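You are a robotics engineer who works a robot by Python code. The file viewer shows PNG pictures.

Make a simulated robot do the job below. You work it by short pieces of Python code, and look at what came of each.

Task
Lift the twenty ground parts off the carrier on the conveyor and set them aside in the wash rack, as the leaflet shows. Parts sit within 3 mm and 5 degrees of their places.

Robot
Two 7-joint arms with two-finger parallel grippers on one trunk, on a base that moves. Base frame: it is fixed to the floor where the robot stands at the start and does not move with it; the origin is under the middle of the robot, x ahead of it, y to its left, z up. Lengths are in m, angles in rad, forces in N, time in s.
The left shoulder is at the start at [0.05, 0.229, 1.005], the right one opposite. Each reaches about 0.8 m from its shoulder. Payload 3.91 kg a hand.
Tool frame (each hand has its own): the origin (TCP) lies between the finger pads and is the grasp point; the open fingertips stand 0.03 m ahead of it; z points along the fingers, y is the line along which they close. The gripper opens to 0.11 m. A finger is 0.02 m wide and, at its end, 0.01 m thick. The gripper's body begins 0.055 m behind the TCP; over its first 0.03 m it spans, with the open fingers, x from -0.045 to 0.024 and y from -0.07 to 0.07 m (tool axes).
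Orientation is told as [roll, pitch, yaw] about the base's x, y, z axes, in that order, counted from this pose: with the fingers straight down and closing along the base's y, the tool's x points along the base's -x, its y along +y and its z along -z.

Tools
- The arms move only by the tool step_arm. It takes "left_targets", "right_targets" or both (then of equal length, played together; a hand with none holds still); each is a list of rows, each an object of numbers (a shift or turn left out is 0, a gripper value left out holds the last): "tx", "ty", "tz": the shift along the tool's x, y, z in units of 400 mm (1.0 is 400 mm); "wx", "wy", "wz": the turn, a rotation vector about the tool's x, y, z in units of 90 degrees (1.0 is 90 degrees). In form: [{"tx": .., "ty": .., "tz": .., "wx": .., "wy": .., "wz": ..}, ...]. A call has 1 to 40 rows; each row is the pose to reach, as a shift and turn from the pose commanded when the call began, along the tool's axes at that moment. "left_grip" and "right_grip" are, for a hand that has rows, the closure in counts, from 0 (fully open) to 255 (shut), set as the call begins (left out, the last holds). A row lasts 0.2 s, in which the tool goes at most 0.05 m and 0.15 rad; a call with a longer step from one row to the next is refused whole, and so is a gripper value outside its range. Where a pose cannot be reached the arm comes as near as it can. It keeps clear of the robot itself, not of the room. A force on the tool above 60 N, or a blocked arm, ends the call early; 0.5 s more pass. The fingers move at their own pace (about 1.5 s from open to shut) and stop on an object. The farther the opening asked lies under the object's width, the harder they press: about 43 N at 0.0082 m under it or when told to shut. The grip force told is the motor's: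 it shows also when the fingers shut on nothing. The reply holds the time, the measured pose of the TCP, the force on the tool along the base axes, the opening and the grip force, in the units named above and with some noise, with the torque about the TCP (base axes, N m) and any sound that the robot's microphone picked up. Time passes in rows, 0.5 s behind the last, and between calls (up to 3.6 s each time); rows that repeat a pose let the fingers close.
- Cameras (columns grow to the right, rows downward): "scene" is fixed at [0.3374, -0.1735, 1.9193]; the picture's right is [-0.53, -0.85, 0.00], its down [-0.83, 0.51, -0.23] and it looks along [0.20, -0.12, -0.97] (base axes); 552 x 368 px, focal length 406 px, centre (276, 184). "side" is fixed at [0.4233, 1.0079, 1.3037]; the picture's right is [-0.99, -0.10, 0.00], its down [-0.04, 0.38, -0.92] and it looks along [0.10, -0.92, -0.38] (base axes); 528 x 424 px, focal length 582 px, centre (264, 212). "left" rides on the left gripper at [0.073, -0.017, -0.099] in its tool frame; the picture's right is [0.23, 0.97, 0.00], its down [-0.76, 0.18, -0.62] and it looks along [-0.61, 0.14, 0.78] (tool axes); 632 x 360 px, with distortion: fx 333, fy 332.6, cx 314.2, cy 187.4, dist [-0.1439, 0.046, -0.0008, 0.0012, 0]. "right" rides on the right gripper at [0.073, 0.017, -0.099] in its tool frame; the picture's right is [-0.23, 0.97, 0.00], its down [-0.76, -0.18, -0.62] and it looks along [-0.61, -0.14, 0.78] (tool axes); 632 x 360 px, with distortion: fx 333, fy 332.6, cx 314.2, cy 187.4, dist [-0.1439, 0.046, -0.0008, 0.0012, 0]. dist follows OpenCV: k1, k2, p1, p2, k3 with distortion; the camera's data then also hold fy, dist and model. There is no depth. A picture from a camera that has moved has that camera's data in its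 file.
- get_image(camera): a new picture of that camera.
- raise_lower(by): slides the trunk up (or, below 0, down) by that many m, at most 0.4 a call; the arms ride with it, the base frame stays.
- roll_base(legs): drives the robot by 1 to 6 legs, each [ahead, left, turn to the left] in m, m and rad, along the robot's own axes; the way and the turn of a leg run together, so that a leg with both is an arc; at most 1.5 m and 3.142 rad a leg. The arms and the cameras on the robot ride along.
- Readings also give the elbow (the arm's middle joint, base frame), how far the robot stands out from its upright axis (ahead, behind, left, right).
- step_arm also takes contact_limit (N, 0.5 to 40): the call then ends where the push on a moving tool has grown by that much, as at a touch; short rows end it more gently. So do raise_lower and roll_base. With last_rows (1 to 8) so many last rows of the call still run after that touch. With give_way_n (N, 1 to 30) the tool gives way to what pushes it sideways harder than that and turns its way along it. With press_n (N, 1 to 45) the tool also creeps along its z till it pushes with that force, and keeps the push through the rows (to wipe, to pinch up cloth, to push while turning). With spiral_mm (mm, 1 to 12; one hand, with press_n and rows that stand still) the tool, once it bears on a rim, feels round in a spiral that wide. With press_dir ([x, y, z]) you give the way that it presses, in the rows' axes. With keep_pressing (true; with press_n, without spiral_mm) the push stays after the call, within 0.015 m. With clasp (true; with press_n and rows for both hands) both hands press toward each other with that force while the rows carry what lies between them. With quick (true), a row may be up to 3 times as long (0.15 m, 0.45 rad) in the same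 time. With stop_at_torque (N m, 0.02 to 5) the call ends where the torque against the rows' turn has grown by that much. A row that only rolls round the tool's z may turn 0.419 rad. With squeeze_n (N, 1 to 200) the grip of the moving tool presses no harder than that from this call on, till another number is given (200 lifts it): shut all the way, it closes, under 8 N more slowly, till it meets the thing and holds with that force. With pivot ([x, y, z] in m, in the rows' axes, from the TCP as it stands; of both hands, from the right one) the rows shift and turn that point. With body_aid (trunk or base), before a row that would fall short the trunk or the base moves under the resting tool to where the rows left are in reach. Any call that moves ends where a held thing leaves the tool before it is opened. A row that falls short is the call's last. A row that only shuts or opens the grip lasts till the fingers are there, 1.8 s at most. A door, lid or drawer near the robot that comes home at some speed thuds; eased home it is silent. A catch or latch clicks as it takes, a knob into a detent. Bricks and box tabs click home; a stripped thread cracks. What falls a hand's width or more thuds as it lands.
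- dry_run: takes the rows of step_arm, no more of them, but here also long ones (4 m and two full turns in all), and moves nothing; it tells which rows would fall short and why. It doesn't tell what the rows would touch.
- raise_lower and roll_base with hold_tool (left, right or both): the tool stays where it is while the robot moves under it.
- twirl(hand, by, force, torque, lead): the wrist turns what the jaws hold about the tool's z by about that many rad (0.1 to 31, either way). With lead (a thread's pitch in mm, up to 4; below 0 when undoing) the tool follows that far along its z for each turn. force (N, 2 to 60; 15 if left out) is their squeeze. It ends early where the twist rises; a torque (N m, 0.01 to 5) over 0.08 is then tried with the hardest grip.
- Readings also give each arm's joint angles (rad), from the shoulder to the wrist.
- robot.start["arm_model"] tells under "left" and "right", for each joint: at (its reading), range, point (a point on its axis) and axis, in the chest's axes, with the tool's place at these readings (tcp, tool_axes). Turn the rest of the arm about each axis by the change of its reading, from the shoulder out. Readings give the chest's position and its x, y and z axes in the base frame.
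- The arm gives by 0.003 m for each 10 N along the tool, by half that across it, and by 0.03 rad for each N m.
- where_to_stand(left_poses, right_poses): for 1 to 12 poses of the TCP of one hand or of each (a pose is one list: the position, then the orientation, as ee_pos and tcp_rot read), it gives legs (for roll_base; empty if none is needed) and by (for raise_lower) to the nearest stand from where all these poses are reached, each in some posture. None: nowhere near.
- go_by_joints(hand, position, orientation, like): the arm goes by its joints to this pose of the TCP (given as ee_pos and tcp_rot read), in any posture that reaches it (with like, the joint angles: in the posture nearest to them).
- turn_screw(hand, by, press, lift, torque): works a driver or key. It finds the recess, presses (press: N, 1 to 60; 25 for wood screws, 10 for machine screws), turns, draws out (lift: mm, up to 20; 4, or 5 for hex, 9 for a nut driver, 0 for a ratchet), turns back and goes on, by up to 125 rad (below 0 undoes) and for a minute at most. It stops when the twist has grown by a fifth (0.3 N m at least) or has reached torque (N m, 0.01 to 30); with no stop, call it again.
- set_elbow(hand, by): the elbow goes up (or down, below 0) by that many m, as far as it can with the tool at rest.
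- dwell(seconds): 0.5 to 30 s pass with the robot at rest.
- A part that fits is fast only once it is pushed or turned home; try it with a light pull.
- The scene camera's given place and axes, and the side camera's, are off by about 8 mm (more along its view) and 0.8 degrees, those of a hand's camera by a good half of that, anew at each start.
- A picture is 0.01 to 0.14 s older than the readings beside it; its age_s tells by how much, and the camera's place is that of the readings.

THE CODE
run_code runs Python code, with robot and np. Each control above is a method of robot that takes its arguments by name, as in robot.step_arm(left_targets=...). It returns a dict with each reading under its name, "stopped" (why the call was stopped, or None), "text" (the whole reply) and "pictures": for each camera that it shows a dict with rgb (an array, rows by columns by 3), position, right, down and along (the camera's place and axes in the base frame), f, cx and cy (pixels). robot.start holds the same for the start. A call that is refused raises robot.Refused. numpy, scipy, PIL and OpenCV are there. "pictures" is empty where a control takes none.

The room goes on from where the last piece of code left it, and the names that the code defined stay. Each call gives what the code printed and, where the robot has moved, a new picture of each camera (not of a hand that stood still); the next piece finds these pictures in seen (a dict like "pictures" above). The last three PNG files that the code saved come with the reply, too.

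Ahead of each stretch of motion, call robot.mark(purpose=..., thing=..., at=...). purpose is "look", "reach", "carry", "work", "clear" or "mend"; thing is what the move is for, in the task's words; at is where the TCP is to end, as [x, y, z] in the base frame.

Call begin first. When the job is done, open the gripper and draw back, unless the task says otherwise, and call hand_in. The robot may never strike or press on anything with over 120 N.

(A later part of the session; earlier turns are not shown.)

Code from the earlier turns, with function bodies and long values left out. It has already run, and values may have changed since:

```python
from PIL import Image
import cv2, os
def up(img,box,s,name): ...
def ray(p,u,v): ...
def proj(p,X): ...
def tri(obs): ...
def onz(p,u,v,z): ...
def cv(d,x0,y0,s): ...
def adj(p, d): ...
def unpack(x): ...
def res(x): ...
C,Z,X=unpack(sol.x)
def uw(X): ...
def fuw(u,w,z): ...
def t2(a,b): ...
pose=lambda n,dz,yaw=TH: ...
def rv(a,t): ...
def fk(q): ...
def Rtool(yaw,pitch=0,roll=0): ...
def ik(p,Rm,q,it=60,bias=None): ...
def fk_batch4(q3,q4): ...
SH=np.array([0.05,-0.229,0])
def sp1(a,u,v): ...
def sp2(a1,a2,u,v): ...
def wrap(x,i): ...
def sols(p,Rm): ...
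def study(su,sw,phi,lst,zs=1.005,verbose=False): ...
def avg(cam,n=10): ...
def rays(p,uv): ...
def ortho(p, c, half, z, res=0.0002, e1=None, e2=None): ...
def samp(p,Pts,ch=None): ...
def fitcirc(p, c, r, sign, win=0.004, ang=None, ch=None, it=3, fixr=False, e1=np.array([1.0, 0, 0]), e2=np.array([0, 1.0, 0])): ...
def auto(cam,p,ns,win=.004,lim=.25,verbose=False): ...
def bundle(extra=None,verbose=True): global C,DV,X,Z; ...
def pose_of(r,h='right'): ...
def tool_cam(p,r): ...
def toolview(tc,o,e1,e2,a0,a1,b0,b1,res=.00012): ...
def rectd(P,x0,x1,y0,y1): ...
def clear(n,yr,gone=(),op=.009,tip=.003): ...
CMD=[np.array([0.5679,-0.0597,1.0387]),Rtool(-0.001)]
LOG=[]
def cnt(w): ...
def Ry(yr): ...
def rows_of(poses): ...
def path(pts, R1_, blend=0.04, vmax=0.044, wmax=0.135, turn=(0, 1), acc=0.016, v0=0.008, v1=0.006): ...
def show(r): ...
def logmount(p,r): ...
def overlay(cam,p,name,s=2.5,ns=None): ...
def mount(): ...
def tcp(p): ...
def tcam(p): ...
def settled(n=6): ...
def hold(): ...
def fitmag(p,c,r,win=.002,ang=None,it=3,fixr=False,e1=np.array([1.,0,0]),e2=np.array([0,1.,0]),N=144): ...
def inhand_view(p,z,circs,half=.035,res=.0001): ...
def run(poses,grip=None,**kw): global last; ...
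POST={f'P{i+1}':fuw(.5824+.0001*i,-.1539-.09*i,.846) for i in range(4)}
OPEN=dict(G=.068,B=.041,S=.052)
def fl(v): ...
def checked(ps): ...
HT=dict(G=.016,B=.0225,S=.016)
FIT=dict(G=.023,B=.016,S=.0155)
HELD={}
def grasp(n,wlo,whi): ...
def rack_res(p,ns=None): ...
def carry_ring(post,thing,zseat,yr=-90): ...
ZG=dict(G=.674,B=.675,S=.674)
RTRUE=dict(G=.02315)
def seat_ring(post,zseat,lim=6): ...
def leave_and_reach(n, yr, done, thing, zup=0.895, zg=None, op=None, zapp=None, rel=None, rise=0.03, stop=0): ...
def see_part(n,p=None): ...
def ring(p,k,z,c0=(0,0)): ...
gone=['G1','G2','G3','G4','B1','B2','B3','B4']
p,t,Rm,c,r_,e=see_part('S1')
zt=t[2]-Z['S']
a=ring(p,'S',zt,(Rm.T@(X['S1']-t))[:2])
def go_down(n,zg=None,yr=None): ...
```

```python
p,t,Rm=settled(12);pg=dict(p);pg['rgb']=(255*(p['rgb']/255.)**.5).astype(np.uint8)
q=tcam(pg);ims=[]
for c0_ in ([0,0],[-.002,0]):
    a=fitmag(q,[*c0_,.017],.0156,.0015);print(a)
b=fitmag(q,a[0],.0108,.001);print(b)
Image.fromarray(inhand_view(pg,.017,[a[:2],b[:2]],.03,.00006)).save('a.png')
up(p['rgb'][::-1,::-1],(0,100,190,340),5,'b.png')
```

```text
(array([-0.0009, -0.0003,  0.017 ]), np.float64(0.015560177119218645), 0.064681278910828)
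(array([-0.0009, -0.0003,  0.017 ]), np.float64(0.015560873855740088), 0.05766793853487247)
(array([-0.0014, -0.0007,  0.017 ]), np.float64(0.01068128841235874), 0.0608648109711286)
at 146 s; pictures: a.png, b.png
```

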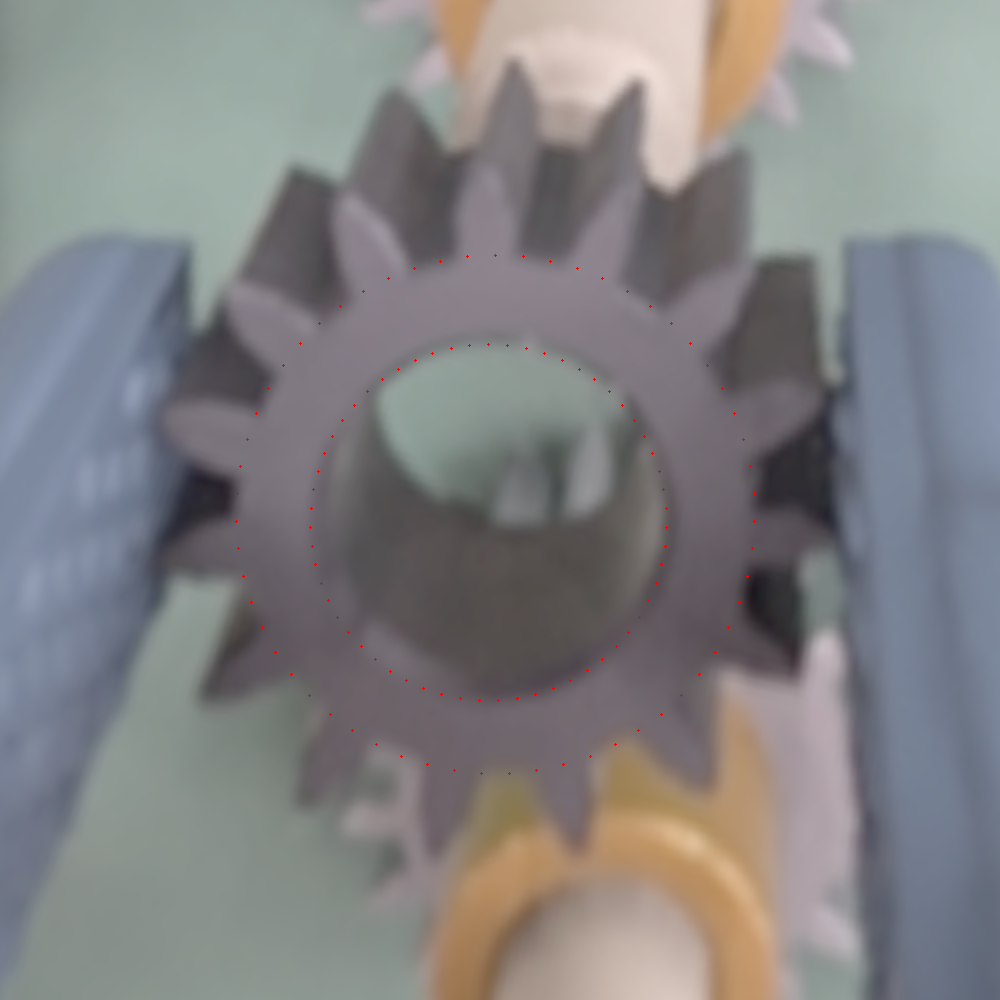

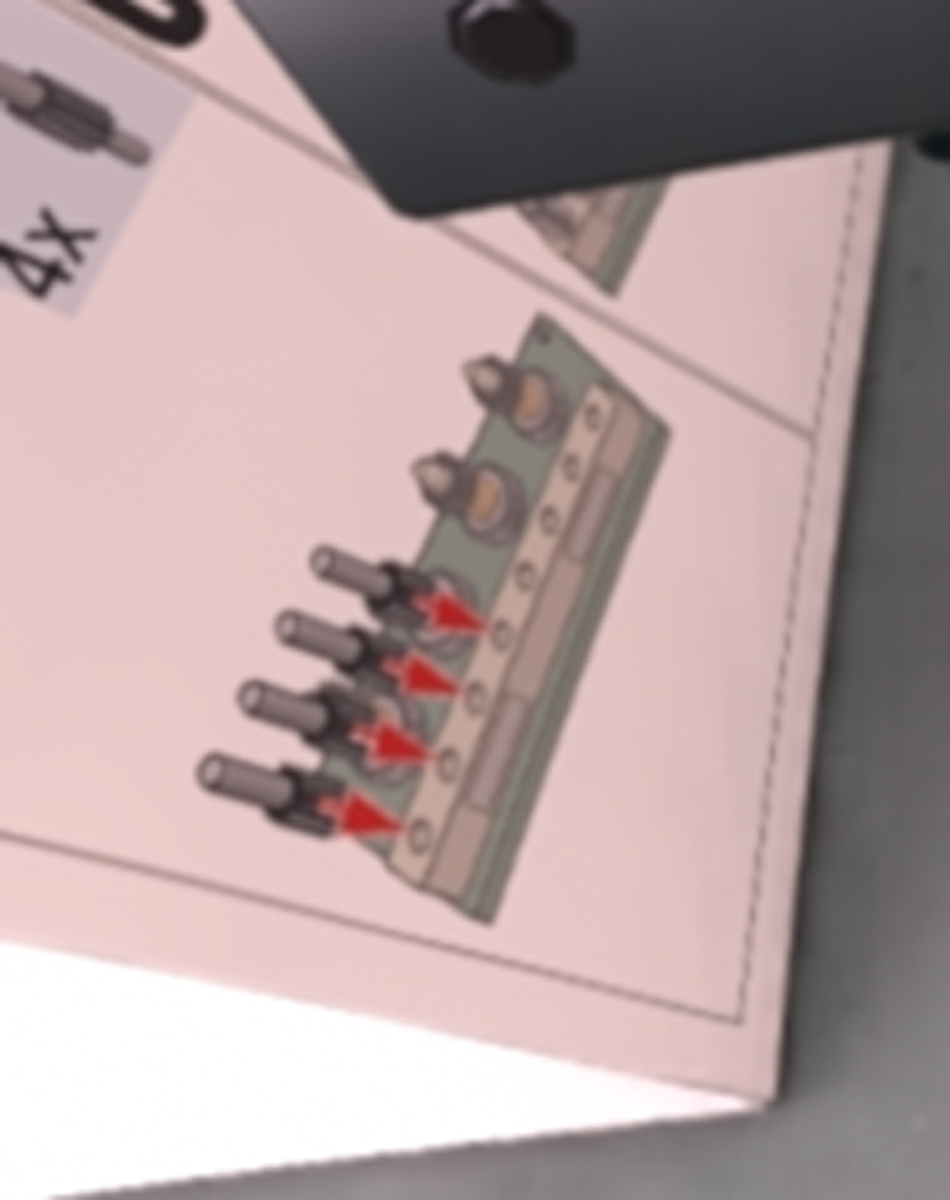

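```python
def gam(p):
    pg=dict(p);pg['rgb']=(255*(p['rgb']/255.)**.6).astype(np.float32);return pg
def hough(q,c,radii,span=.005):
    res=.0002;h=max(radii)+span+.002;a=np.arange(-h,h,res);xx,yy=np.meshgrid(a,a,indexing='ij')
    Pts=np.array(c)+np.stack([xx,yy,0*xx],-1);uv=(proj(q,Pts.reshape(-1,3))-.5).reshape(*xx.shape,2).astype(np.float32)
    im=cv2.GaussianBlur(cv2.remap(q['rgb'].astype(np.float32),uv[...,0],uv[...,1],cv2.INTER_CUBIC),(0,0),1)
    gx,gy=np.gradient(im,axis=(0,1));n=int(span/res);m=len(a)//2;sc=np.zeros((2*n+1,2*n+1))
    for r_ in radii:
        for th in np.linspace(0,2*np.pi,120,endpoint=False):
            i,j=int(round(r_*np.cos(th)/res))+m,int(round(r_*np.sin(th)/res))+m;s=np.s_[i-n:i+n+1,j-n:j+n+1]
            sc+=np.minimum(np.linalg.norm(gx[s]*np.cos(th)+gy[s]*np.sin(th),axis=2),5)
    i,j=np.unravel_index(sc.argmax(),sc.shape);return np.array(c)+[a[m+i-n],a[m+j-n],0]
def findring(q,k,c):
    q=gam(q);c=hough(q,c,[FIT[k],.0106] if k in 'GBS' else [FIT[k]]);return fitmag(q,c,FIT[k],.001)
def ring(p,k,z,c0=(0,0)):
    q=tcam(p);c,r_,e=findring(q,k,[c0[0],c0[1],z])
    if k in RTRUE:
        s=RTRUE[k]/r_
        if abs(s-1)<.025: c=q['position']+(c-q['position'])*(1+(s-1)*(1 if k=='G' else .5))
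    return c,r_,e
def see_part(n):
    p,t,Rm=settled(6);c,r_,e=findring(adj(p,C['right']),n[0],X[n]);return p,t,Rm,c,r_,e
a=ring(p,'S',.0172,(.003,.001));print(a);assert np.linalg.norm(a[0][:2]-[-.0009,-.0003])<.0007
HELD['c']=a[0]
def seat_ring(post,zseat,lim=6,maxd=.005):
    k=HELD['n'][0];p,t,Rm=settled(6);logmount(p,last);c,r_,e=ring(p,k,HELD['c'][2],HELD['c'][:2])
    hr=rack_res(p);m=np.mean([h for _,h in hr],0)*1e-3 if hr else np.zeros(2)
    zb=c[2]+HT[k];g=t+Rm@np.array([c[0],c[1],zb]);d=POST[post]+fuw(*m,0)-g;d[2]=0
    print('  in hand',c,round(r_,5),round(e,2),'corr',(uw(d)*1e3).round(1),'holes',hr)
    assert np.linalg.norm(c-HELD['c'])<.0015 and np.linalg.norm(d)<maxd
    c0=CMD[0].copy();dz=c0[2]-t[2];xy=(c0+d)[:2]
    r=run(path([np.r_[xy,c0[2]-.004],np.r_[xy,zseat+zb-.005+dz]],CMD[1],blend=.002,vmax=.008),contact_limit=lim)
    p,t,Rm=settled(4);c2=ring(p,k,c[2],c[:2]);print('  bottom at',round(t[2]-zb,4),'want',zseat,'centre',uw(t+Rm@c2[0])[:2],'in hand',c2[0],round(c2[1],5))
    return t[2]-zb
seat_ring('P2',.812,maxd=.008);print(rack_res(avg('right',4)))
```

```text
(array([-0.0011, -0.0003,  0.0174]), np.float64(0.015575010179674588), 0.06018010883470218)
  in hand [-0.0012 -0.0003  0.0174] 0.01561 0.06 corr [1.2 6.2 0. ] holes [('H3', array([ 0.7, -0.2])), ('H4', array([ 0.8, -0.1]))]
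 t 149.0 n 7 uwz [ 0.5822 -0.2419  0.8454] err [ 0.2 -0.2  0.6] rot [-4.  4.  1.] F [-0.9, -0.7, 1.7] w 0.0413 g 43.3 q [ 1.14  2.06 -1.29  1.7  -1.39  1.45 -1.49] elb [ 0.28 -0.25  1.07]
  STOP: stopped in row 7 (right hand): the force on the tool changed by as much as was asked; the commanded pose now l
  bottom at 0.8114 want 0.812 centre [ 0.5831 -0.2437] in hand [-0.001  -0.0002  0.0172] 0.01569
[('H2', array([ 0.8, -0.8])), ('H3', array([ 0.9, -0.4]))]
at 149 s; pictures: scene, right, side
```

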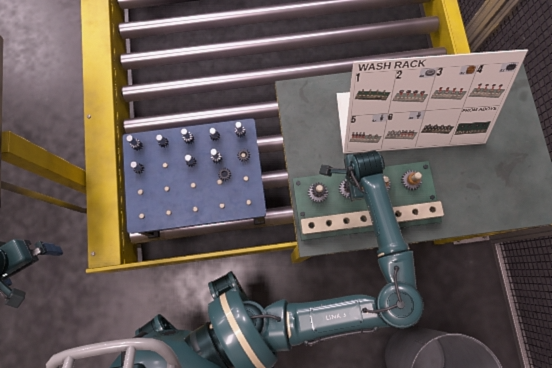

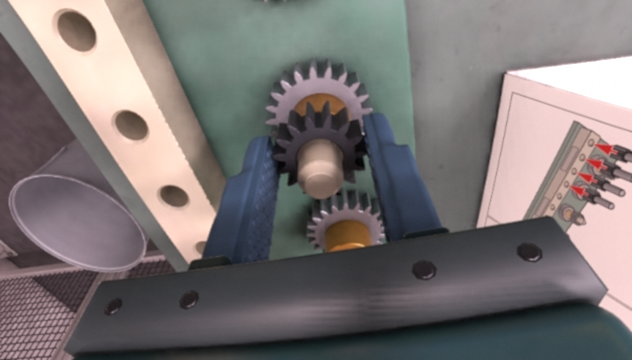

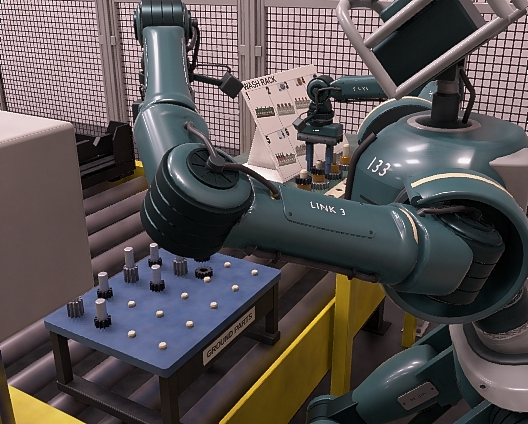

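```python
def chest(r): return np.array(r['chest position']),np.array(r['chest axes']).T
def swivel(r):
    q=np.array(r['right_joint angles']);_,_,pts,_=fk(q);a=pts[5]-SH;a/=np.linalg.norm(a);e=pts[3]-SH;e-=a*(a@e);z=np.array([0,0,1.])-a*a[2];z/=np.linalg.norm(z)
    return np.degrees(np.arctan2(a@np.cross(z,e),z@e))
print([(round(uw(pose_of(r_)[0])[1],2),round(pose_of(r_)[0][2],2),int(swivel(r_))) for r_ in LOG if abs(r_['right_gripper_force'])<1 or pose_of(r_)[0][2]>.86])
B_,Rb=chest(last)
for n,z,yr in(('S4',.674,-38),('S4',.76,-38),('S3',.674,-20),('S3',.76,-20),('L4',.73,-60),('L3',.73,-60)):
    ss=sols(Rb.T@(np.r_[X[n][:2],z]-B_),Rb.T@Ry(yr));print(n,z)
    for q,e in ss:
        if -2<q[2]<-.7 and q[0]<2: print('   ',q.round(2),uw(Rb@e+B_).round(3),int(swivel({'right_joint angles':q})))
```

```text
.float64(-0.15), np.float64(0.89), 89), (np.float64(-0.15), np.float64(0.82), 81), (np.float64(0.41), np.float64(0.68), 104), (np.float64(-0.24), np.float64(0.89), 90), (np.float64(-0.24), np.float64(0.82), 81), (np.float64(0.27), np.float64(0.73), 108), (np.float64(0.27), np.float64(0.68), 107), (np.float64(-0.33), np.float64(0.89), 85), (np.float64(-0.34), np.float64(0.83), 78), (np.float64(0.32), np.float64(0.73), 111), (np.float64(0.32), np.float64(0.68), 110), (np.float64(-0.42), np.float64(0.89), 87), (np.float64(-0.42), np.float64(0.82), 77), (np.float64(0.28), np.float64(0.72), 108), (np.float64(0.28), np.float64(0.67), 104), (np.float64(-0.15), np.float64(0.89), 86), (np.float64(-0.15), np.float64(0.85), 80), (np.float64(0.19), np.float64(0.67), 104), (np.float64(-0.25), np.float64(0.89), 83)]
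S4 0.674
    [ 1.49  1.04 -1.93  1.3  -1.49  1.14 -1.8 ] [ 0.535 -0.106  0.988] 70
    [ 1.44  1.05 -1.85  1.3  -1.53  1.17 -1.8 ] [ 0.532 -0.108  0.981] 73
    [ 1.39  1.05 -1.78  1.3  -1.56  1.19 -1.8 ] [ 0.53  -0.11   0.974] 75
    [ 1.34  1.06 -1.7   1.3  -1.6   1.22 -1.8 ] [ 0.528 -0.111  0.967] 78
    [ 1.28  1.06 -1.62  1.3  -1.63  1.25 -1.8 ] [ 0.526 -0.112  0.961] 80
    [ 1.23  1.06 -1.54  1.3  -1.66  1.27 -1.8 ] [ 0.524 -0.113  0.954] 83
    [ 1.18  1.06 -1.46  1.3  -1.69  1.3  -1.8 ] [ 0.522 -0.114  0.947] 85
    [ 1.13  1.05 -1.38  1.3  -1.73  1.32 -1.81] [ 0.52  -0.114  0.94 ] 88
    [ 1.08  1.05 -1.3   1.3  -1.76  1.35 -1.81] [ 0.518 -0.114  0.933] 90
    [ 1.03  1.04 -1.23  1.3  -1.79  1.38 -1.82] [ 0.516 -0.114  0.926] 93
    [ 0.98  1.03 -1.15  1.3  -1.83  1.4  -1.82] [ 0.514 -0.114  0.919] 95
    [ 0.93  1.02 -1.07  1.3  -1.86  1.43 -1.83] [ 0.512 -0.113  0.911] 98
    [ 0.89  1.   -0.99  1.3  -1.9   1.46 -1.84] [ 0.51  -0.111  0.904] 101
    [ 0.84  0.99 -0.91  1.3  -1.94  1.49 -1.85] [ 0.507 -0.109  0.896] 104
    [ 0.8   0.97 -0.83  1.3  -1.98  1.52 -1.86] [ 0.505 -0.107  0.887] 107
    [ 0.76  0.94 -0.76  1.3  -2.02  1.55 -1.88] [ 0.502 -0.104  0.879] 110
S4 0.76
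    [ 1.69  1.11 -1.93  1.4  -1.47  1.33 -1.78] [ 0.524 -0.122  1.02 ] 76
    [ 1.63  1.11 -1.85  1.4  -1.5   1.35 -1.77] [ 0.523 -0.124  1.013] 78
    [ 1.58  1.12 -1.78  1.4  -1.53  1.38 -1.77] [ 0.522 -0.125  1.007] 81
    [ 1.53  1.12 -1.7   1.4  -1.56  1.4  -1.77] [ 0.522 -0.126  1.   ] 83
    [ 1.47  1.12 -1.62  1.4  -1.59  1.43 -1.77] [ 0.521 -0.127  0.993] 85
    [ 1.42  1.13 -1.54  1.4  -1.62  1.45 -1.77] [ 0.52  -0.127  0.986] 87
    [ 1.36  1.12 -1.46  1.4  -1.65  1.48 -1.77] [ 0.519 -0.127  0.98 ] 89
    [ 1.31  1.12 -1.38  1.4  -1.67  1.5  -1.78] [ 0.518 -0.127  0.973] 91
    [ 1.25  1.11 -1.3   1.4  -1.7   1.53 -1.78] [ 0.517 -0.127  0.966] 94
    [ 1.2   1.11 -1.23  1.4  -1.73  1.55 -1.78] [ 0.517 -0.126  0.959] 96
    [ 1.15  1.1  -1.15  1.4  -1.76  1.58 -1.79] [ 0.516 -0.125  0.952] 98
    [ 1.09  1.09 -1.07  1.4  -1.8   1.6  -1.79] [ 0.515 -0.124  0.944] 101
    [ 1.04  1.07 -0.99  1.4  -1.83  1.63 -1.8 ] [ 0.514 -0.122  0.937] 103
    [ 0.99  1.05 -0.91  1.4  -1.87  1.66 -1.81] [ 0.513 -0.12   0.929] 106
    [ 0.95  1.03 -0.83  1.4  -1.9   1.69 -1.82] [ 0.512 -0.117  0.92 ] 109
    [ 0.9   1.01 -0.76  1.4  -1.94  1.72 -1.83] [ 0.511 -0.114  0.912] 112
S3 0.674
    [ 1.49  1.01 -1.93  1.56 -1.61  1.14 -1.8 ] [ 0.539 -0.099  0.989] 73
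    [ 1.44  1.02 -1.85  1.56 -1.64  1.18 -1.8 ] [ 0.536 -0.101  0.981] 75
    [ 1.38  1.03 -1.78  1.56 -1.67  1.21 -1.81] [ 0.534 -0.104  0.973] 78
    [ 1.33  1.04 -1.7   1.56 -1.7   1.24 -1.81] [ 0.532 -0.106  0.965] 80
    [ 1.27  1.04 -1.62  1.56 -1.72  1.27 -1.81] [ 0.529 -0.107  0.957] 83
    [ 1.22  1.04 -1.54  1.56 -1.75  1.29 -1.82] [ 0.527 -0.108  0.949] 85
    [ 1.16  1.04 -1.46  1.56 -1.78  1.32 -1.83] [ 0.524 -0.109  0.941] 87
    [ 1.1   1.03 -1.38  1.56 -1.81  1.35 -1.83] [ 0.522 -0.11   0.933] 90
    [ 1.05  1.03 -1.3   1.56 -1.84  1.38 -1.84] [ 0.519 -0.11   0.925] 92
    [ 0.99  1.02 -1.23  1.56 -1.86  1.41 -1.85] [ 0.516 -0.109  0.917] 95
    [ 0.94  1.   -1.15  1.56 -1.89  1.44 -1.86] [ 0.513 -0.109  0.908] 97
    [ 0.88  0.99 -1.07  1.56 -1.93  1.47 -1.87] [ 0.51  -0.108  0.9  ] 100
    [ 0.83  0.97 -0.99  1.56 -1.96  1.51 -1.88] [ 0.507 -0.106  0.891] 103
    [ 0.78  0.95 -0.91  1.56 -1.99  1.54 -1.9 ] [ 0.503 -0.104  0.881] 106
    [ 0.73  0.93 -0.83  1.56 -2.03  1.58 -1.91] [ 0.5   -0.101  0.871] 109
    [ 0.69  0.9  -0.76  1.56 -2.07  1.61 -1.93] [ 0.496 -0.098  0.861] 112
S3 0.76
    [ 1.7   1.07 -1.93  1.65 -1.53  1.32 -1.8 ] [ 0.529 -0.114  1.024] 77
    [ 1.64  1.08 -1.85  1.65 -1.55  1.35 -1.8 ] [ 0.529 -0.116  1.015] 79
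    [ 1.58  1.09 -1.78  1.65 -1.58  1.38 -1.8 ] [ 0.528 -0.117  1.007] 82
    [ 1.53  1.09 -1.7   1.65 -1.61  1.41 -1.8 ] [ 0.527 -0.119  1.   ] 84
    [ 1.47  1.1  -1.62  1.65 -1.63  1.44 -1.8 ] [ 0.526 -0.119  0.992] 86
    [ 1.41  1.1  -1.54  1.65 -1.66  1.46 -1.8 ] [ 0.525 -0.12   0.984] 88
    [ 1.35  1.09 -1.46  1.65 -1.68  1.49 -1.8 ] [ 0.524 -0.12   0.976] 90
    [ 1.29  1.09 -1.38  1.65 -1.7   1.52 -1.81] [ 0.523 -0.12   0.968] 92
    [ 1.23  1.08 -1.3   1.65 -1.73  1.55 -1.81] [ 0.522 -0.12   0.96 ] 95
    [ 1.17  1.08 -1.23  1.65 -1.76  1.58 -1.82] [ 0.52  -0.119  0.952] 97
    [ 1.12  1.06 -1.15  1.65 -1.78  1.61 -1.82] [ 0.519 -0.118  0.944] 99
    [ 1.06  1.05 -1.07  1.65 -1.81  1.64 -1.83] [ 0.518 -0.116  0.935] 102
    [ 1.    1.03 -0.99  1.65 -1.84  1.67 -1.84] [ 0.516 -0.114  0.926] 104
    [ 0.95  1.01 -0.91  1.65 -1.88  1.7  -1.85] [ 0.514 -0.112  0.916] 107
    [ 0.9   0.99 -0.83  1.65 -1.91  1.74 -1.86] [ 0.513 -0.108  0.906] 110
    [ 0.85  0.96 -0.76  1.65 -1.95  1.78 -1.88] [ 0.511 -0.104  0.896] 113
L4 0.73
    [ 1.55  0.82 -1.93  0.83 -1.32  1.29 -1.69] [ 0.564 -0.044  0.998] 70
    [ 1.52  0.83 -1.85  0.83 -1.38  1.31 -1.68] [ 0.563 -0.046  0.993] 73
    [ 1.49  0.83 -1.78  0.83 -1.43  1.34 -1.68] [ 0.562 -0.047  0.987] 77
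    [ 1.45  0.84 -1.7   0.83 -1.48  1.36 -1.68] [ 0.562 -0.048  0.981] 80
    [ 1.42  0.84 -1.62  0.83 -1.54  1.38 -1.67] [ 0.561 -0.049  0.975] 83
    [ 1.39  0.84 -1.54  0.83 -1.59  1.41 -1.67] [ 0.56  -0.05   0.969] 87
    [ 1.35  0.84 -1.46  0.83 -1.64  1.43 -1.68] [ 0.559 -0.05   0.963] 90
    [ 1.32  0.83 -1.38  0.83 -1.7   1.46 -1.68] [ 0.558 -0.05   0.957] 93
    [ 1.28  0.83 -1.3   0.83 -1.75  1.48 -1.68] [ 0.557 -0.049  0.951] 97
    [ 1.25  0.82 -1.23  0.83 -1.8   1.5  -1.69] [ 0.556 -0.048  0.945] 100
    [ 1.22  0.81 -1.15  0.83 -1.86  1.53 -1.69] [ 0.555 -0.047  0.939] 103
    [ 1.19  0.8  -1.07  0.83 -1.91  1.55 -1.7 ] [ 0.554 -0.045  0.933] 107
    [ 1.16  0.79 -0.99  0.83 -1.97  1.57 -1.71] [ 0.553 -0.043  0.927] 110
    [ 1.13  0.78 -0.91  0.83 -2.03  1.6  -1.72] [ 0.552 -0.04   0.921] 114
    [ 1.1   0.76 -0.83  0.83 -2.09  1.62 -1.73] [ 0.551 -0.037  0.915] 118
    [ 1.07  0.74 -0.76  0.83 -2.15  1.64 -1.75] [ 0.55  -0.034  0.909] 122
L3 0.73
    [ 1.61  0.89 -1.93  1.33 -1.46  1.26 -1.25] [ 0.557 -0.064  1.011] 73
    [ 1.56  0.9  -1.85  1.33 -1.51  1.29 -1.24] [ 0.556 -0.067  1.002] 76
    [ 1.51  0.91 -1.78  1.33 -1.55  1.32 -1.24] [ 0.554 -0.069  0.994] 79
    [ 1.47  0.91 -1.7   1.33 -1.58  1.35 -1.24] [ 0.553 -0.07   0.985] 82
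    [ 1.42  0.92 -1.62  1.33 -1.62  1.38 -1.24] [ 0.552 -0.071  0.977] 85
    [ 1.37  0.92 -1.54  1.33 -1.66  1.41 -1.24] [ 0.55  -0.072  0.969] 88
    [ 1.32  0.91 -1.46  1.33 -1.7   1.45 -1.25] [ 0.549 -0.072  0.96 ] 91
    [ 1.27  0.91 -1.38  1.33 -1.74  1.48 -1.25] [ 0.547 -0.072  0.952] 94
    [ 1.22  0.9  -1.3   1.33 -1.78  1.51 -1.26] [ 0.546 -0.072  0.943] 96
    [ 1.17  0.89 -1.23  1.33 -1.82  1.54 -1.27] [ 0.544 -0.071  0.934] 99
    [ 1.12  0.88 -1.15  1.33 -1.86  1.57 -1.27] [ 0.542 -0.069  0.926] 102
    [ 1.08  0.87 -1.07  1.33 -1.9   1.6  -1.28] [ 0.54  -0.067  0.917] 106
    [ 1.03  0.85 -0.99  1.33 -1.94  1.64 -1.3 ] [ 0.538 -0.064  0.908] 109
    [ 0.99  0.83 -0.91  1.33 -1.99  1.67 -1.31] [ 0.536 -0.061  0.898] 112
    [ 0.95  0.81 -0.83  1.33 -2.04  1.7  -1.33] [ 0.533 -0.057  0.889] 116
    [ 0.91  0.78 -0.76  1.33 -2.09  1.74 -1.35] [ 0.531 -0.052  0.879] 119
at 149 s; pictures: none, as the robot has not moved
```

```python
r=leave_and_reach('S4',-34,'small gear','small gear',zapp=.80,stop=.07)
r=robot.set_elbow(hand='right',by=.075);last=r;LOG.append(r)
print(r['stopped'],uw(np.array(r['right_elbow'])),r['right_joint angles'],(uw(pose_of(r)[0]-CMD[0])*1e3).round(1),r['time_s'])
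p,t,Rm,c,r_,e=see_part('S4');print(uw(c),uw(X['S4']),r_,e,uw(t));overlay('right',p,'a.png',ns=['S4','S3','L3','L4','T4','p10','p9'])
```

```text
t 149.6 n 1 uwz [ 0.5825 -0.2408  0.8445] err [ 0.6  0.9 -0.3] rot [-4.  4.  1.] F [1.1, -0.1, 0.0] w 0.0522 g 0.0 q [ 1.14  2.06 -1.29  1.7  -1.39  1.45 -1.48] elb [ 0.28 -0.25  1.07]
 t 153.2 n 16 uwz [0.7595 0.0504 0.7433] err [-0.  -0.4 -0.7] rot [-2. -0. -2.] F [-0.4, -0.5, -0.3] w 0.0522 g 0.1 q [ 0.98  1.05 -0.95  1.39 -1.86  1.61 -1.88] elb [ 0.51 -0.12  0.92]
None [ 0.5225 -0.1214  1.0022] [1.513, 1.112, -1.742, 1.384, -1.557, 1.347, -1.843] [ 1.4 -0.2  0. ] 154.9
[0.761  0.0502 0.6559] [0.7596 0.0508 0.6559] 0.015634462129995728 0.03827728549568414 [0.7611 0.0518 0.7439]
at 155 s; pictures: scene, right, side, a.png
```

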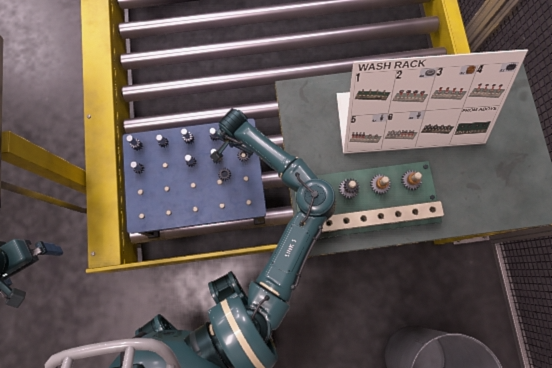

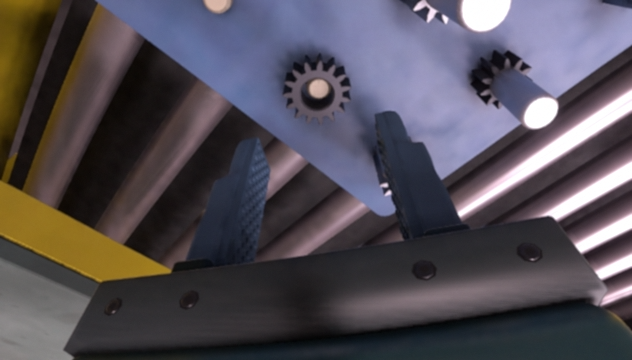

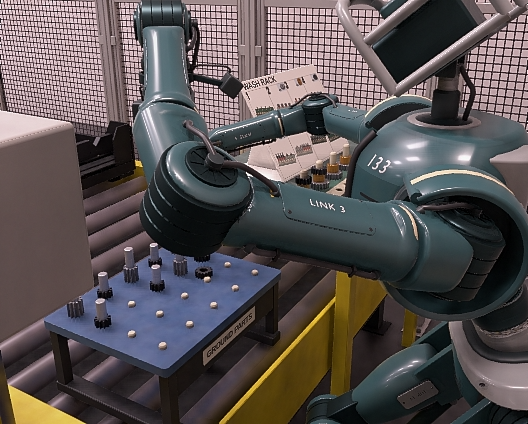

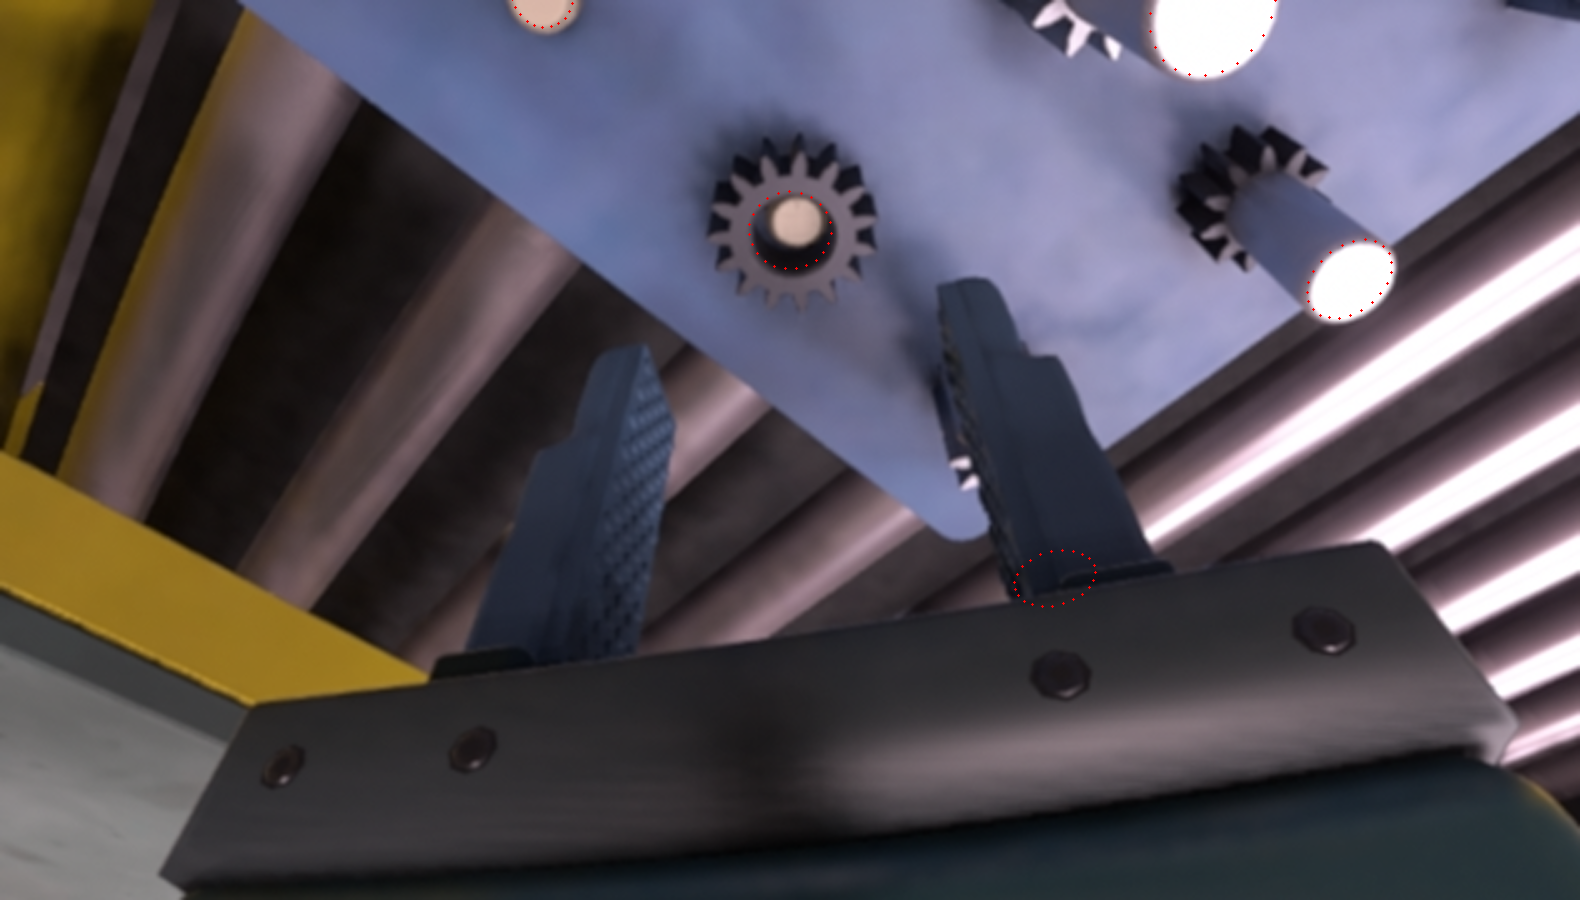

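```python
go_down('S4')
grasp('S4',.038,.044);carry_ring('P3','small gear',.812);seat_ring('P3',.812);print(rack_res(avg('right',4)))
```

```text
corr [-0.1 -1.6  0. ] 0.0
 t 156.3 n 5 uwz [0.7606 0.05   0.674 ] err [ 1.2  0.8 -0. ] rot [-2. -0. -2.] F [-0.7, -0.3, 0.2] w 0.0522 g 0.0 q [ 1.37  1.05 -1.76  1.29 -1.57  1.19 -1.87] elb [ 0.53 -0.11  0.97]
 t 157.2 n 1 uwz [0.7606 0.05   0.674 ] err [ 1.2  0.8 -0. ] rot [-2. -0.  5.] F [-1.0, 0.1, 0.1] w 0.0411 g 42.7 q [ 1.37  1.05 -1.76  1.29 -1.57  1.19 -1.87] elb [ 0.53 -0.11  0.97]
  before [-0.0003 -0.0002  0.0182] in hand [-0.0004 -0.0004  0.0181] 0.01565 0.03
 t 161.1 n 17 uwz [ 0.5827 -0.333   0.8922] err [0.2 0.5 1.1] rot [0. 1. 5.] F [0.5, -0.1, -0.7] w 0.0411 g 42.8 q [ 1.37  1.98 -1.26  1.32 -1.53  1.72 -1.79] elb [ 0.3  -0.25  1.04]
  in hand [ 0.     -0.0002  0.018 ] 0.01563 0.06 corr [-1.1 -0.2  0. ] holes [('H4', array([ 0.7, -0. ])), ('H5', array([ 0.9, -0. ]))]
 t 163.9 n 7 uwz [ 0.5828 -0.334   0.8467] err [ 1.3 -0.3  1.5] rot [0. 1. 3.] F [-0.1, -0.4, 1.3] w 0.0411 g 42.7 q [ 1.37  2.   -1.41  1.35 -1.49  1.57 -1.79] elb [ 0.29 -0.25  1.03]
  STOP: stopped in row 7 (right hand): the force on the tool changed by as much as was asked; the commanded pose now l
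  bottom at 0.8112 want 0.812 centre [ 0.5821 -0.3335] in hand [ 0.0002 -0.0002  0.0178] 0.01567
[('H4', array([0. , 0.1])), ('H5', array([0.1, 0.4]))]
at 164 s; pictures: scene, right, side
```

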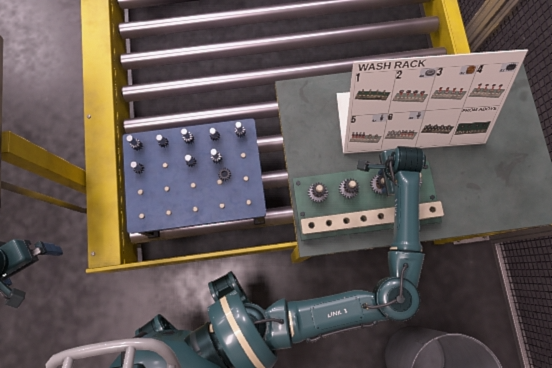

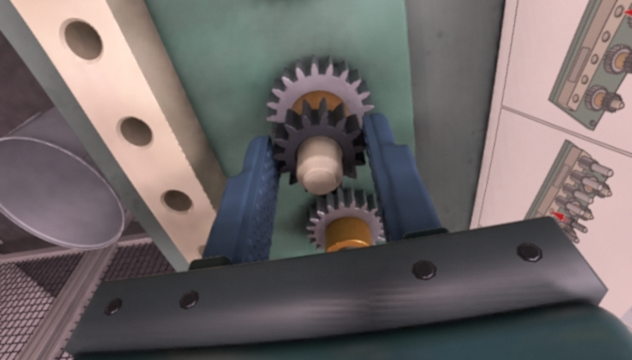

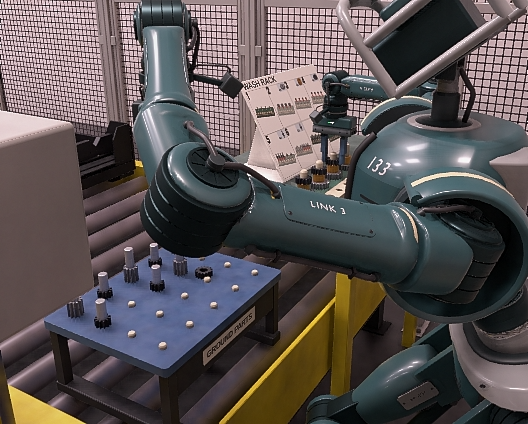

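```python
r=leave_and_reach('S3',-16,'small gear','small gear',zapp=.81,stop=.07)
go_down('S3',zg=.675)
grasp('S3',.038,.044);carry_ring('P4','small gear',.812);seat_ring('P4',.812);print(rack_res(avg('right',4)))
```

```text
t 164.4 n 1 uwz [ 0.5827 -0.334   0.8467] err [ 1.2 -0.3  1.5] rot [0. 1. 3.] F [-0.1, -0.7, 0.0] w 0.0521 g 0.0 q [ 1.37  2.   -1.41  1.35 -1.49  1.57 -1.79] elb [ 0.29 -0.25  1.03]
 t 168.8 n 20 uwz [0.7058 0.1171 0.7419] err [ 0.9 -1.3 -2.1] rot [-3.  1.  5.] F [0.3, -0.5, 0.1] w 0.0521 g 0.1 q [ 1.16  1.07 -1.26  1.64 -1.77  1.54 -1.9 ] elb [ 0.52 -0.12  0.95]
  corr [-0.4 -1.   0. ] 1.2
 t 170.2 n 5 uwz [0.705  0.1176 0.6757] err [ 0.5  0.1 -0.5] rot [-3.  1.  5.] F [0.2, 0.6, 0.1] w 0.0521 g 0.0 q [ 1.05  1.03 -1.3   1.57 -1.83  1.39 -1.92] elb [ 0.52 -0.11  0.93]
 t 171.2 n 1 uwz [0.705  0.1175 0.6757] err [ 0.5  0.  -0.5] rot [-3.  1.  5.] F [-0.8, -0.9, -0.3] w 0.0414 g 42.4 q [ 1.05  1.03 -1.3   1.57 -1.83  1.39 -1.92] elb [ 0.52 -0.11  0.93]
  before [-0.0011  0.0002  0.0203] in hand [-0.0009 -0.0004  0.0203] 0.01573 0.03
 t 175.5 n 19 uwz [ 0.5834 -0.4249  0.894 ] err [ 0.9 -1.9  0.7] rot [-2.  5.  5.] F [-0.7, 0.0, -0.3] w 0.0414 g 42.5 q [ 1.21  1.82 -1.09  0.78 -1.6   1.72 -2.17] elb [ 0.35 -0.24  1.04]
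  in hand [-0.0007 -0.0003  0.0205] 0.01557 0.03 corr [-0.3  0.5  0. ] holes [('H6', array([ 1.1, -0.9])), ('H7', array([ 1.2, -0.6]))]
 t 178.3 n 7 uwz [ 0.5838 -0.4238  0.849 ] err [ 1.5 -1.3 -0.1] rot [-1.  3.  5.] F [-1.1, -0.6, -0.7] w 0.0414 g 43.1 q [ 1.24  1.85 -1.33  0.83 -1.46  1.58 -2.15] elb [ 0.34 -0.24  1.03]
  STOP: stopped in row 7 (right hand): the force on the tool changed by as much as was asked; the commanded pose now l
  bottom at 0.8126 want 0.812 centre [ 0.5835 -0.4245] in hand [-0.0006 -0.0002  0.0202] 0.0157
[('H6', array([ 0.2, -1.5])), ('H7', array([ 0.3, -1.6]))]
at 178 s; pictures: scene, right, side
```

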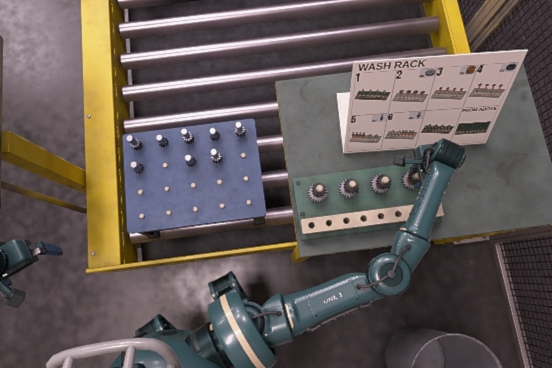

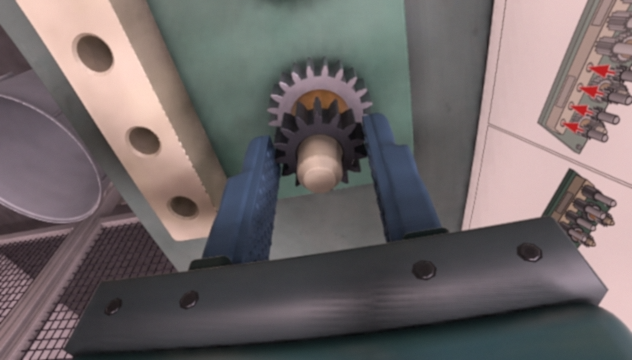

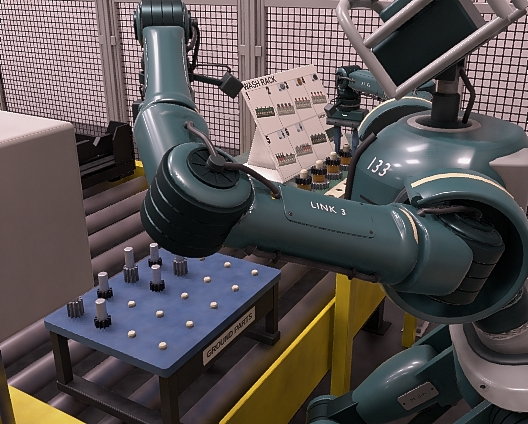

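```python
ZG.update(L=.717,T=.692);OPEN.update(L=.030,T=.030);FIT.update(L=.0088,T=.0088)
PT0=avg('right',8)
r=leave_and_reach('L4',-70,'small gear','long pinion shaft',zapp=.83,stop=.048,rel=.052,rise=.04)
p,t,Rm,c,r_,e=see_part('L4');print(uw(c),uw(X['L4']),r_,e,uw(t))
zt=t[2]-Z['L'];a=ring(p,'L',zt,(Rm.T@(X['L4']-t))[:2]);print(a);Image.fromarray(inhand_view(p,zt,[a[:2]],.04,.0001)).save('a.png')
```

```text
t 179.9 n 5 uwz [ 0.5839 -0.4221  0.8883] err [ 1.6  0.4 -0.8] rot [-1.  3.  1.] F [0.1, -0.6, 1.4] w 0.0521 g 0.0 q [ 1.18  1.83 -1.11  0.79 -1.56  1.7  -2.16] elb [ 0.35 -0.24  1.04]
 t 184.2 n 19 uwz [0.8371 0.0532 0.7628] err [-1.   0.5 -2.2] rot [-1. -1.  5.] F [-0.6, -0.1, -0.2] w 0.0301 g 0.1 q [ 1.26  0.83 -1.11  0.88 -1.87  1.6  -1.51] elb [ 0.56 -0.05  0.95]
[0.8392 0.0519 0.7224] [0.8381 0.0527 0.7224] 0.009317111160728584 0.06095666105185886 [0.8389 0.0538 0.7635]
(array([-0.0019, -0.0005,  0.0411]), np.float64(0.009317125275601678), 0.05933187796787116)
at 184 s; pictures: scene, right, side, a.png
```

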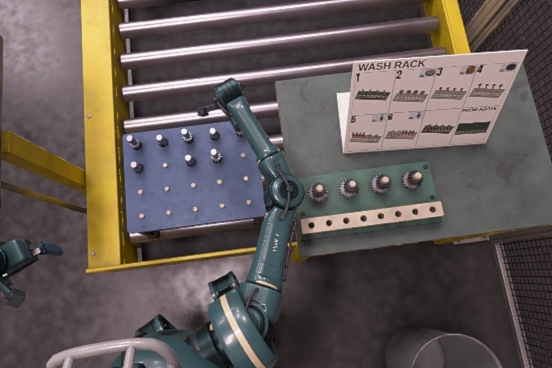

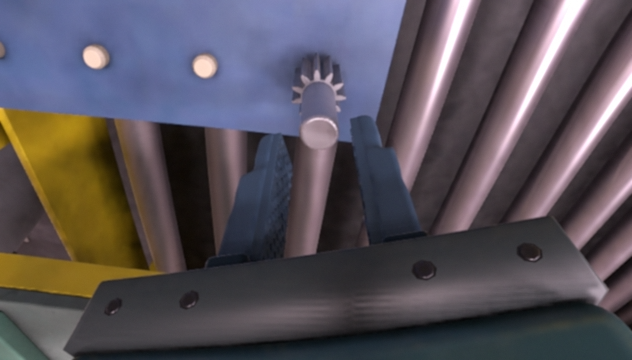

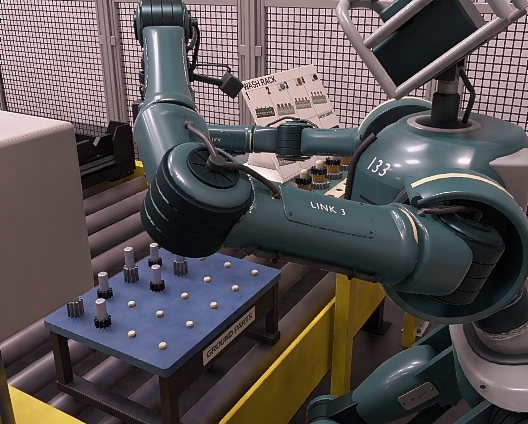

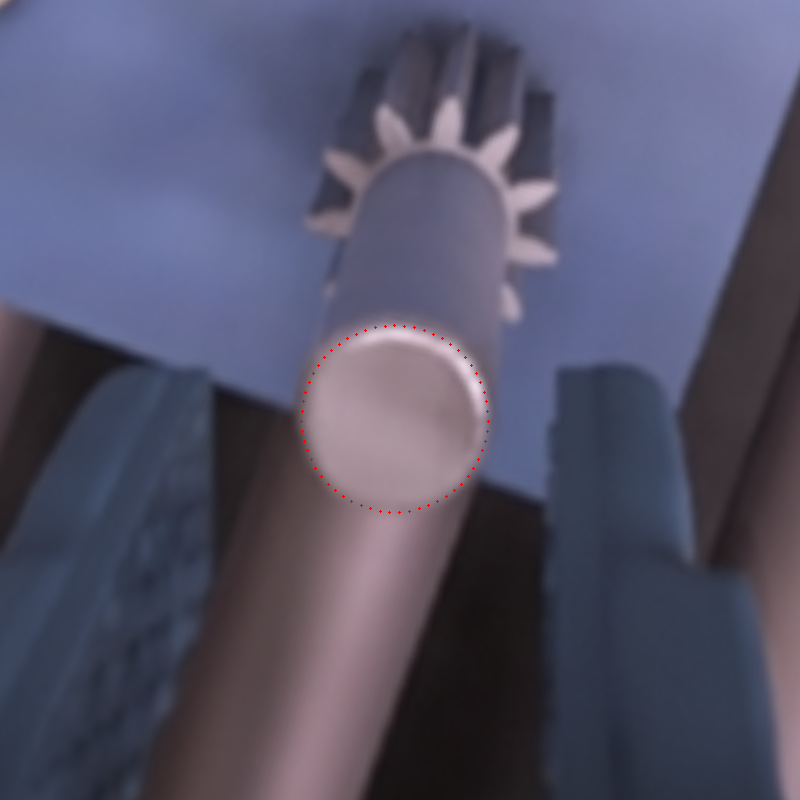

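```python
FIT.update(L=.0093,T=.0093)
go_down('L4')
p0,t0,Rm0=settled(6)
r=run(hold(),255);p,t,Rm=settled(10)
zt=.5*(t[2]+pose_of(r)[0][2])-Z['L'];a0=ring(p0,'L',zt);a=ring(p,'L',zt);print(zt,a0,a)
Image.fromarray(inhand_view(p,zt,[a[:2]],.04,.0001)).save('a.png');PL=p
b=Image.fromarray(inhand_view(p,zt+.04,[([a[0][0],a[0][1]],.0175),([a[0][0],a[0][1]],.01)],.04,.0001));b.save('b.png')
b=Image.fromarray(inhand_view(p,zt+.0824,[([a[0][0],a[0][1]],.0175)],.04,.0001));b.save('c.png')
```

```text
corr [ 0.2 -1.9  0. ] 1.8
 t 185.5 n 4 uwz [0.8392 0.0512 0.7173] err [ 0.9  0.4 -1.5] rot [-1. -1.  5.] F [1.1, 0.9, -0.7] w 0.0301 g 0.0 q [ 1.19  0.8  -1.12  0.81 -1.87  1.51 -1.54] elb [ 0.55 -0.05  0.93]
 t 186.0 n 1 uwz [0.839  0.0512 0.7171] err [ 0.7  0.4 -1.7] rot [-1. -1.  5.] F [0.1, -0.4, 0.7] w 0.0196 g 43.1 q [ 1.19  0.8  -1.12  0.81 -1.87  1.51 -1.54] elb [ 0.55 -0.05  0.93]
-0.005883399441435566 (array([ 0.0002, -0.0002, -0.0059]), np.float64(0.00937933388430355), 0.034375491420522084) (array([-0.0001, -0.0005, -0.0059]), np.float64(0.00951850888732813), 0.10070576871647091)
at 186 s; pictures: scene, right, side, a.png, b.png, c.png
```

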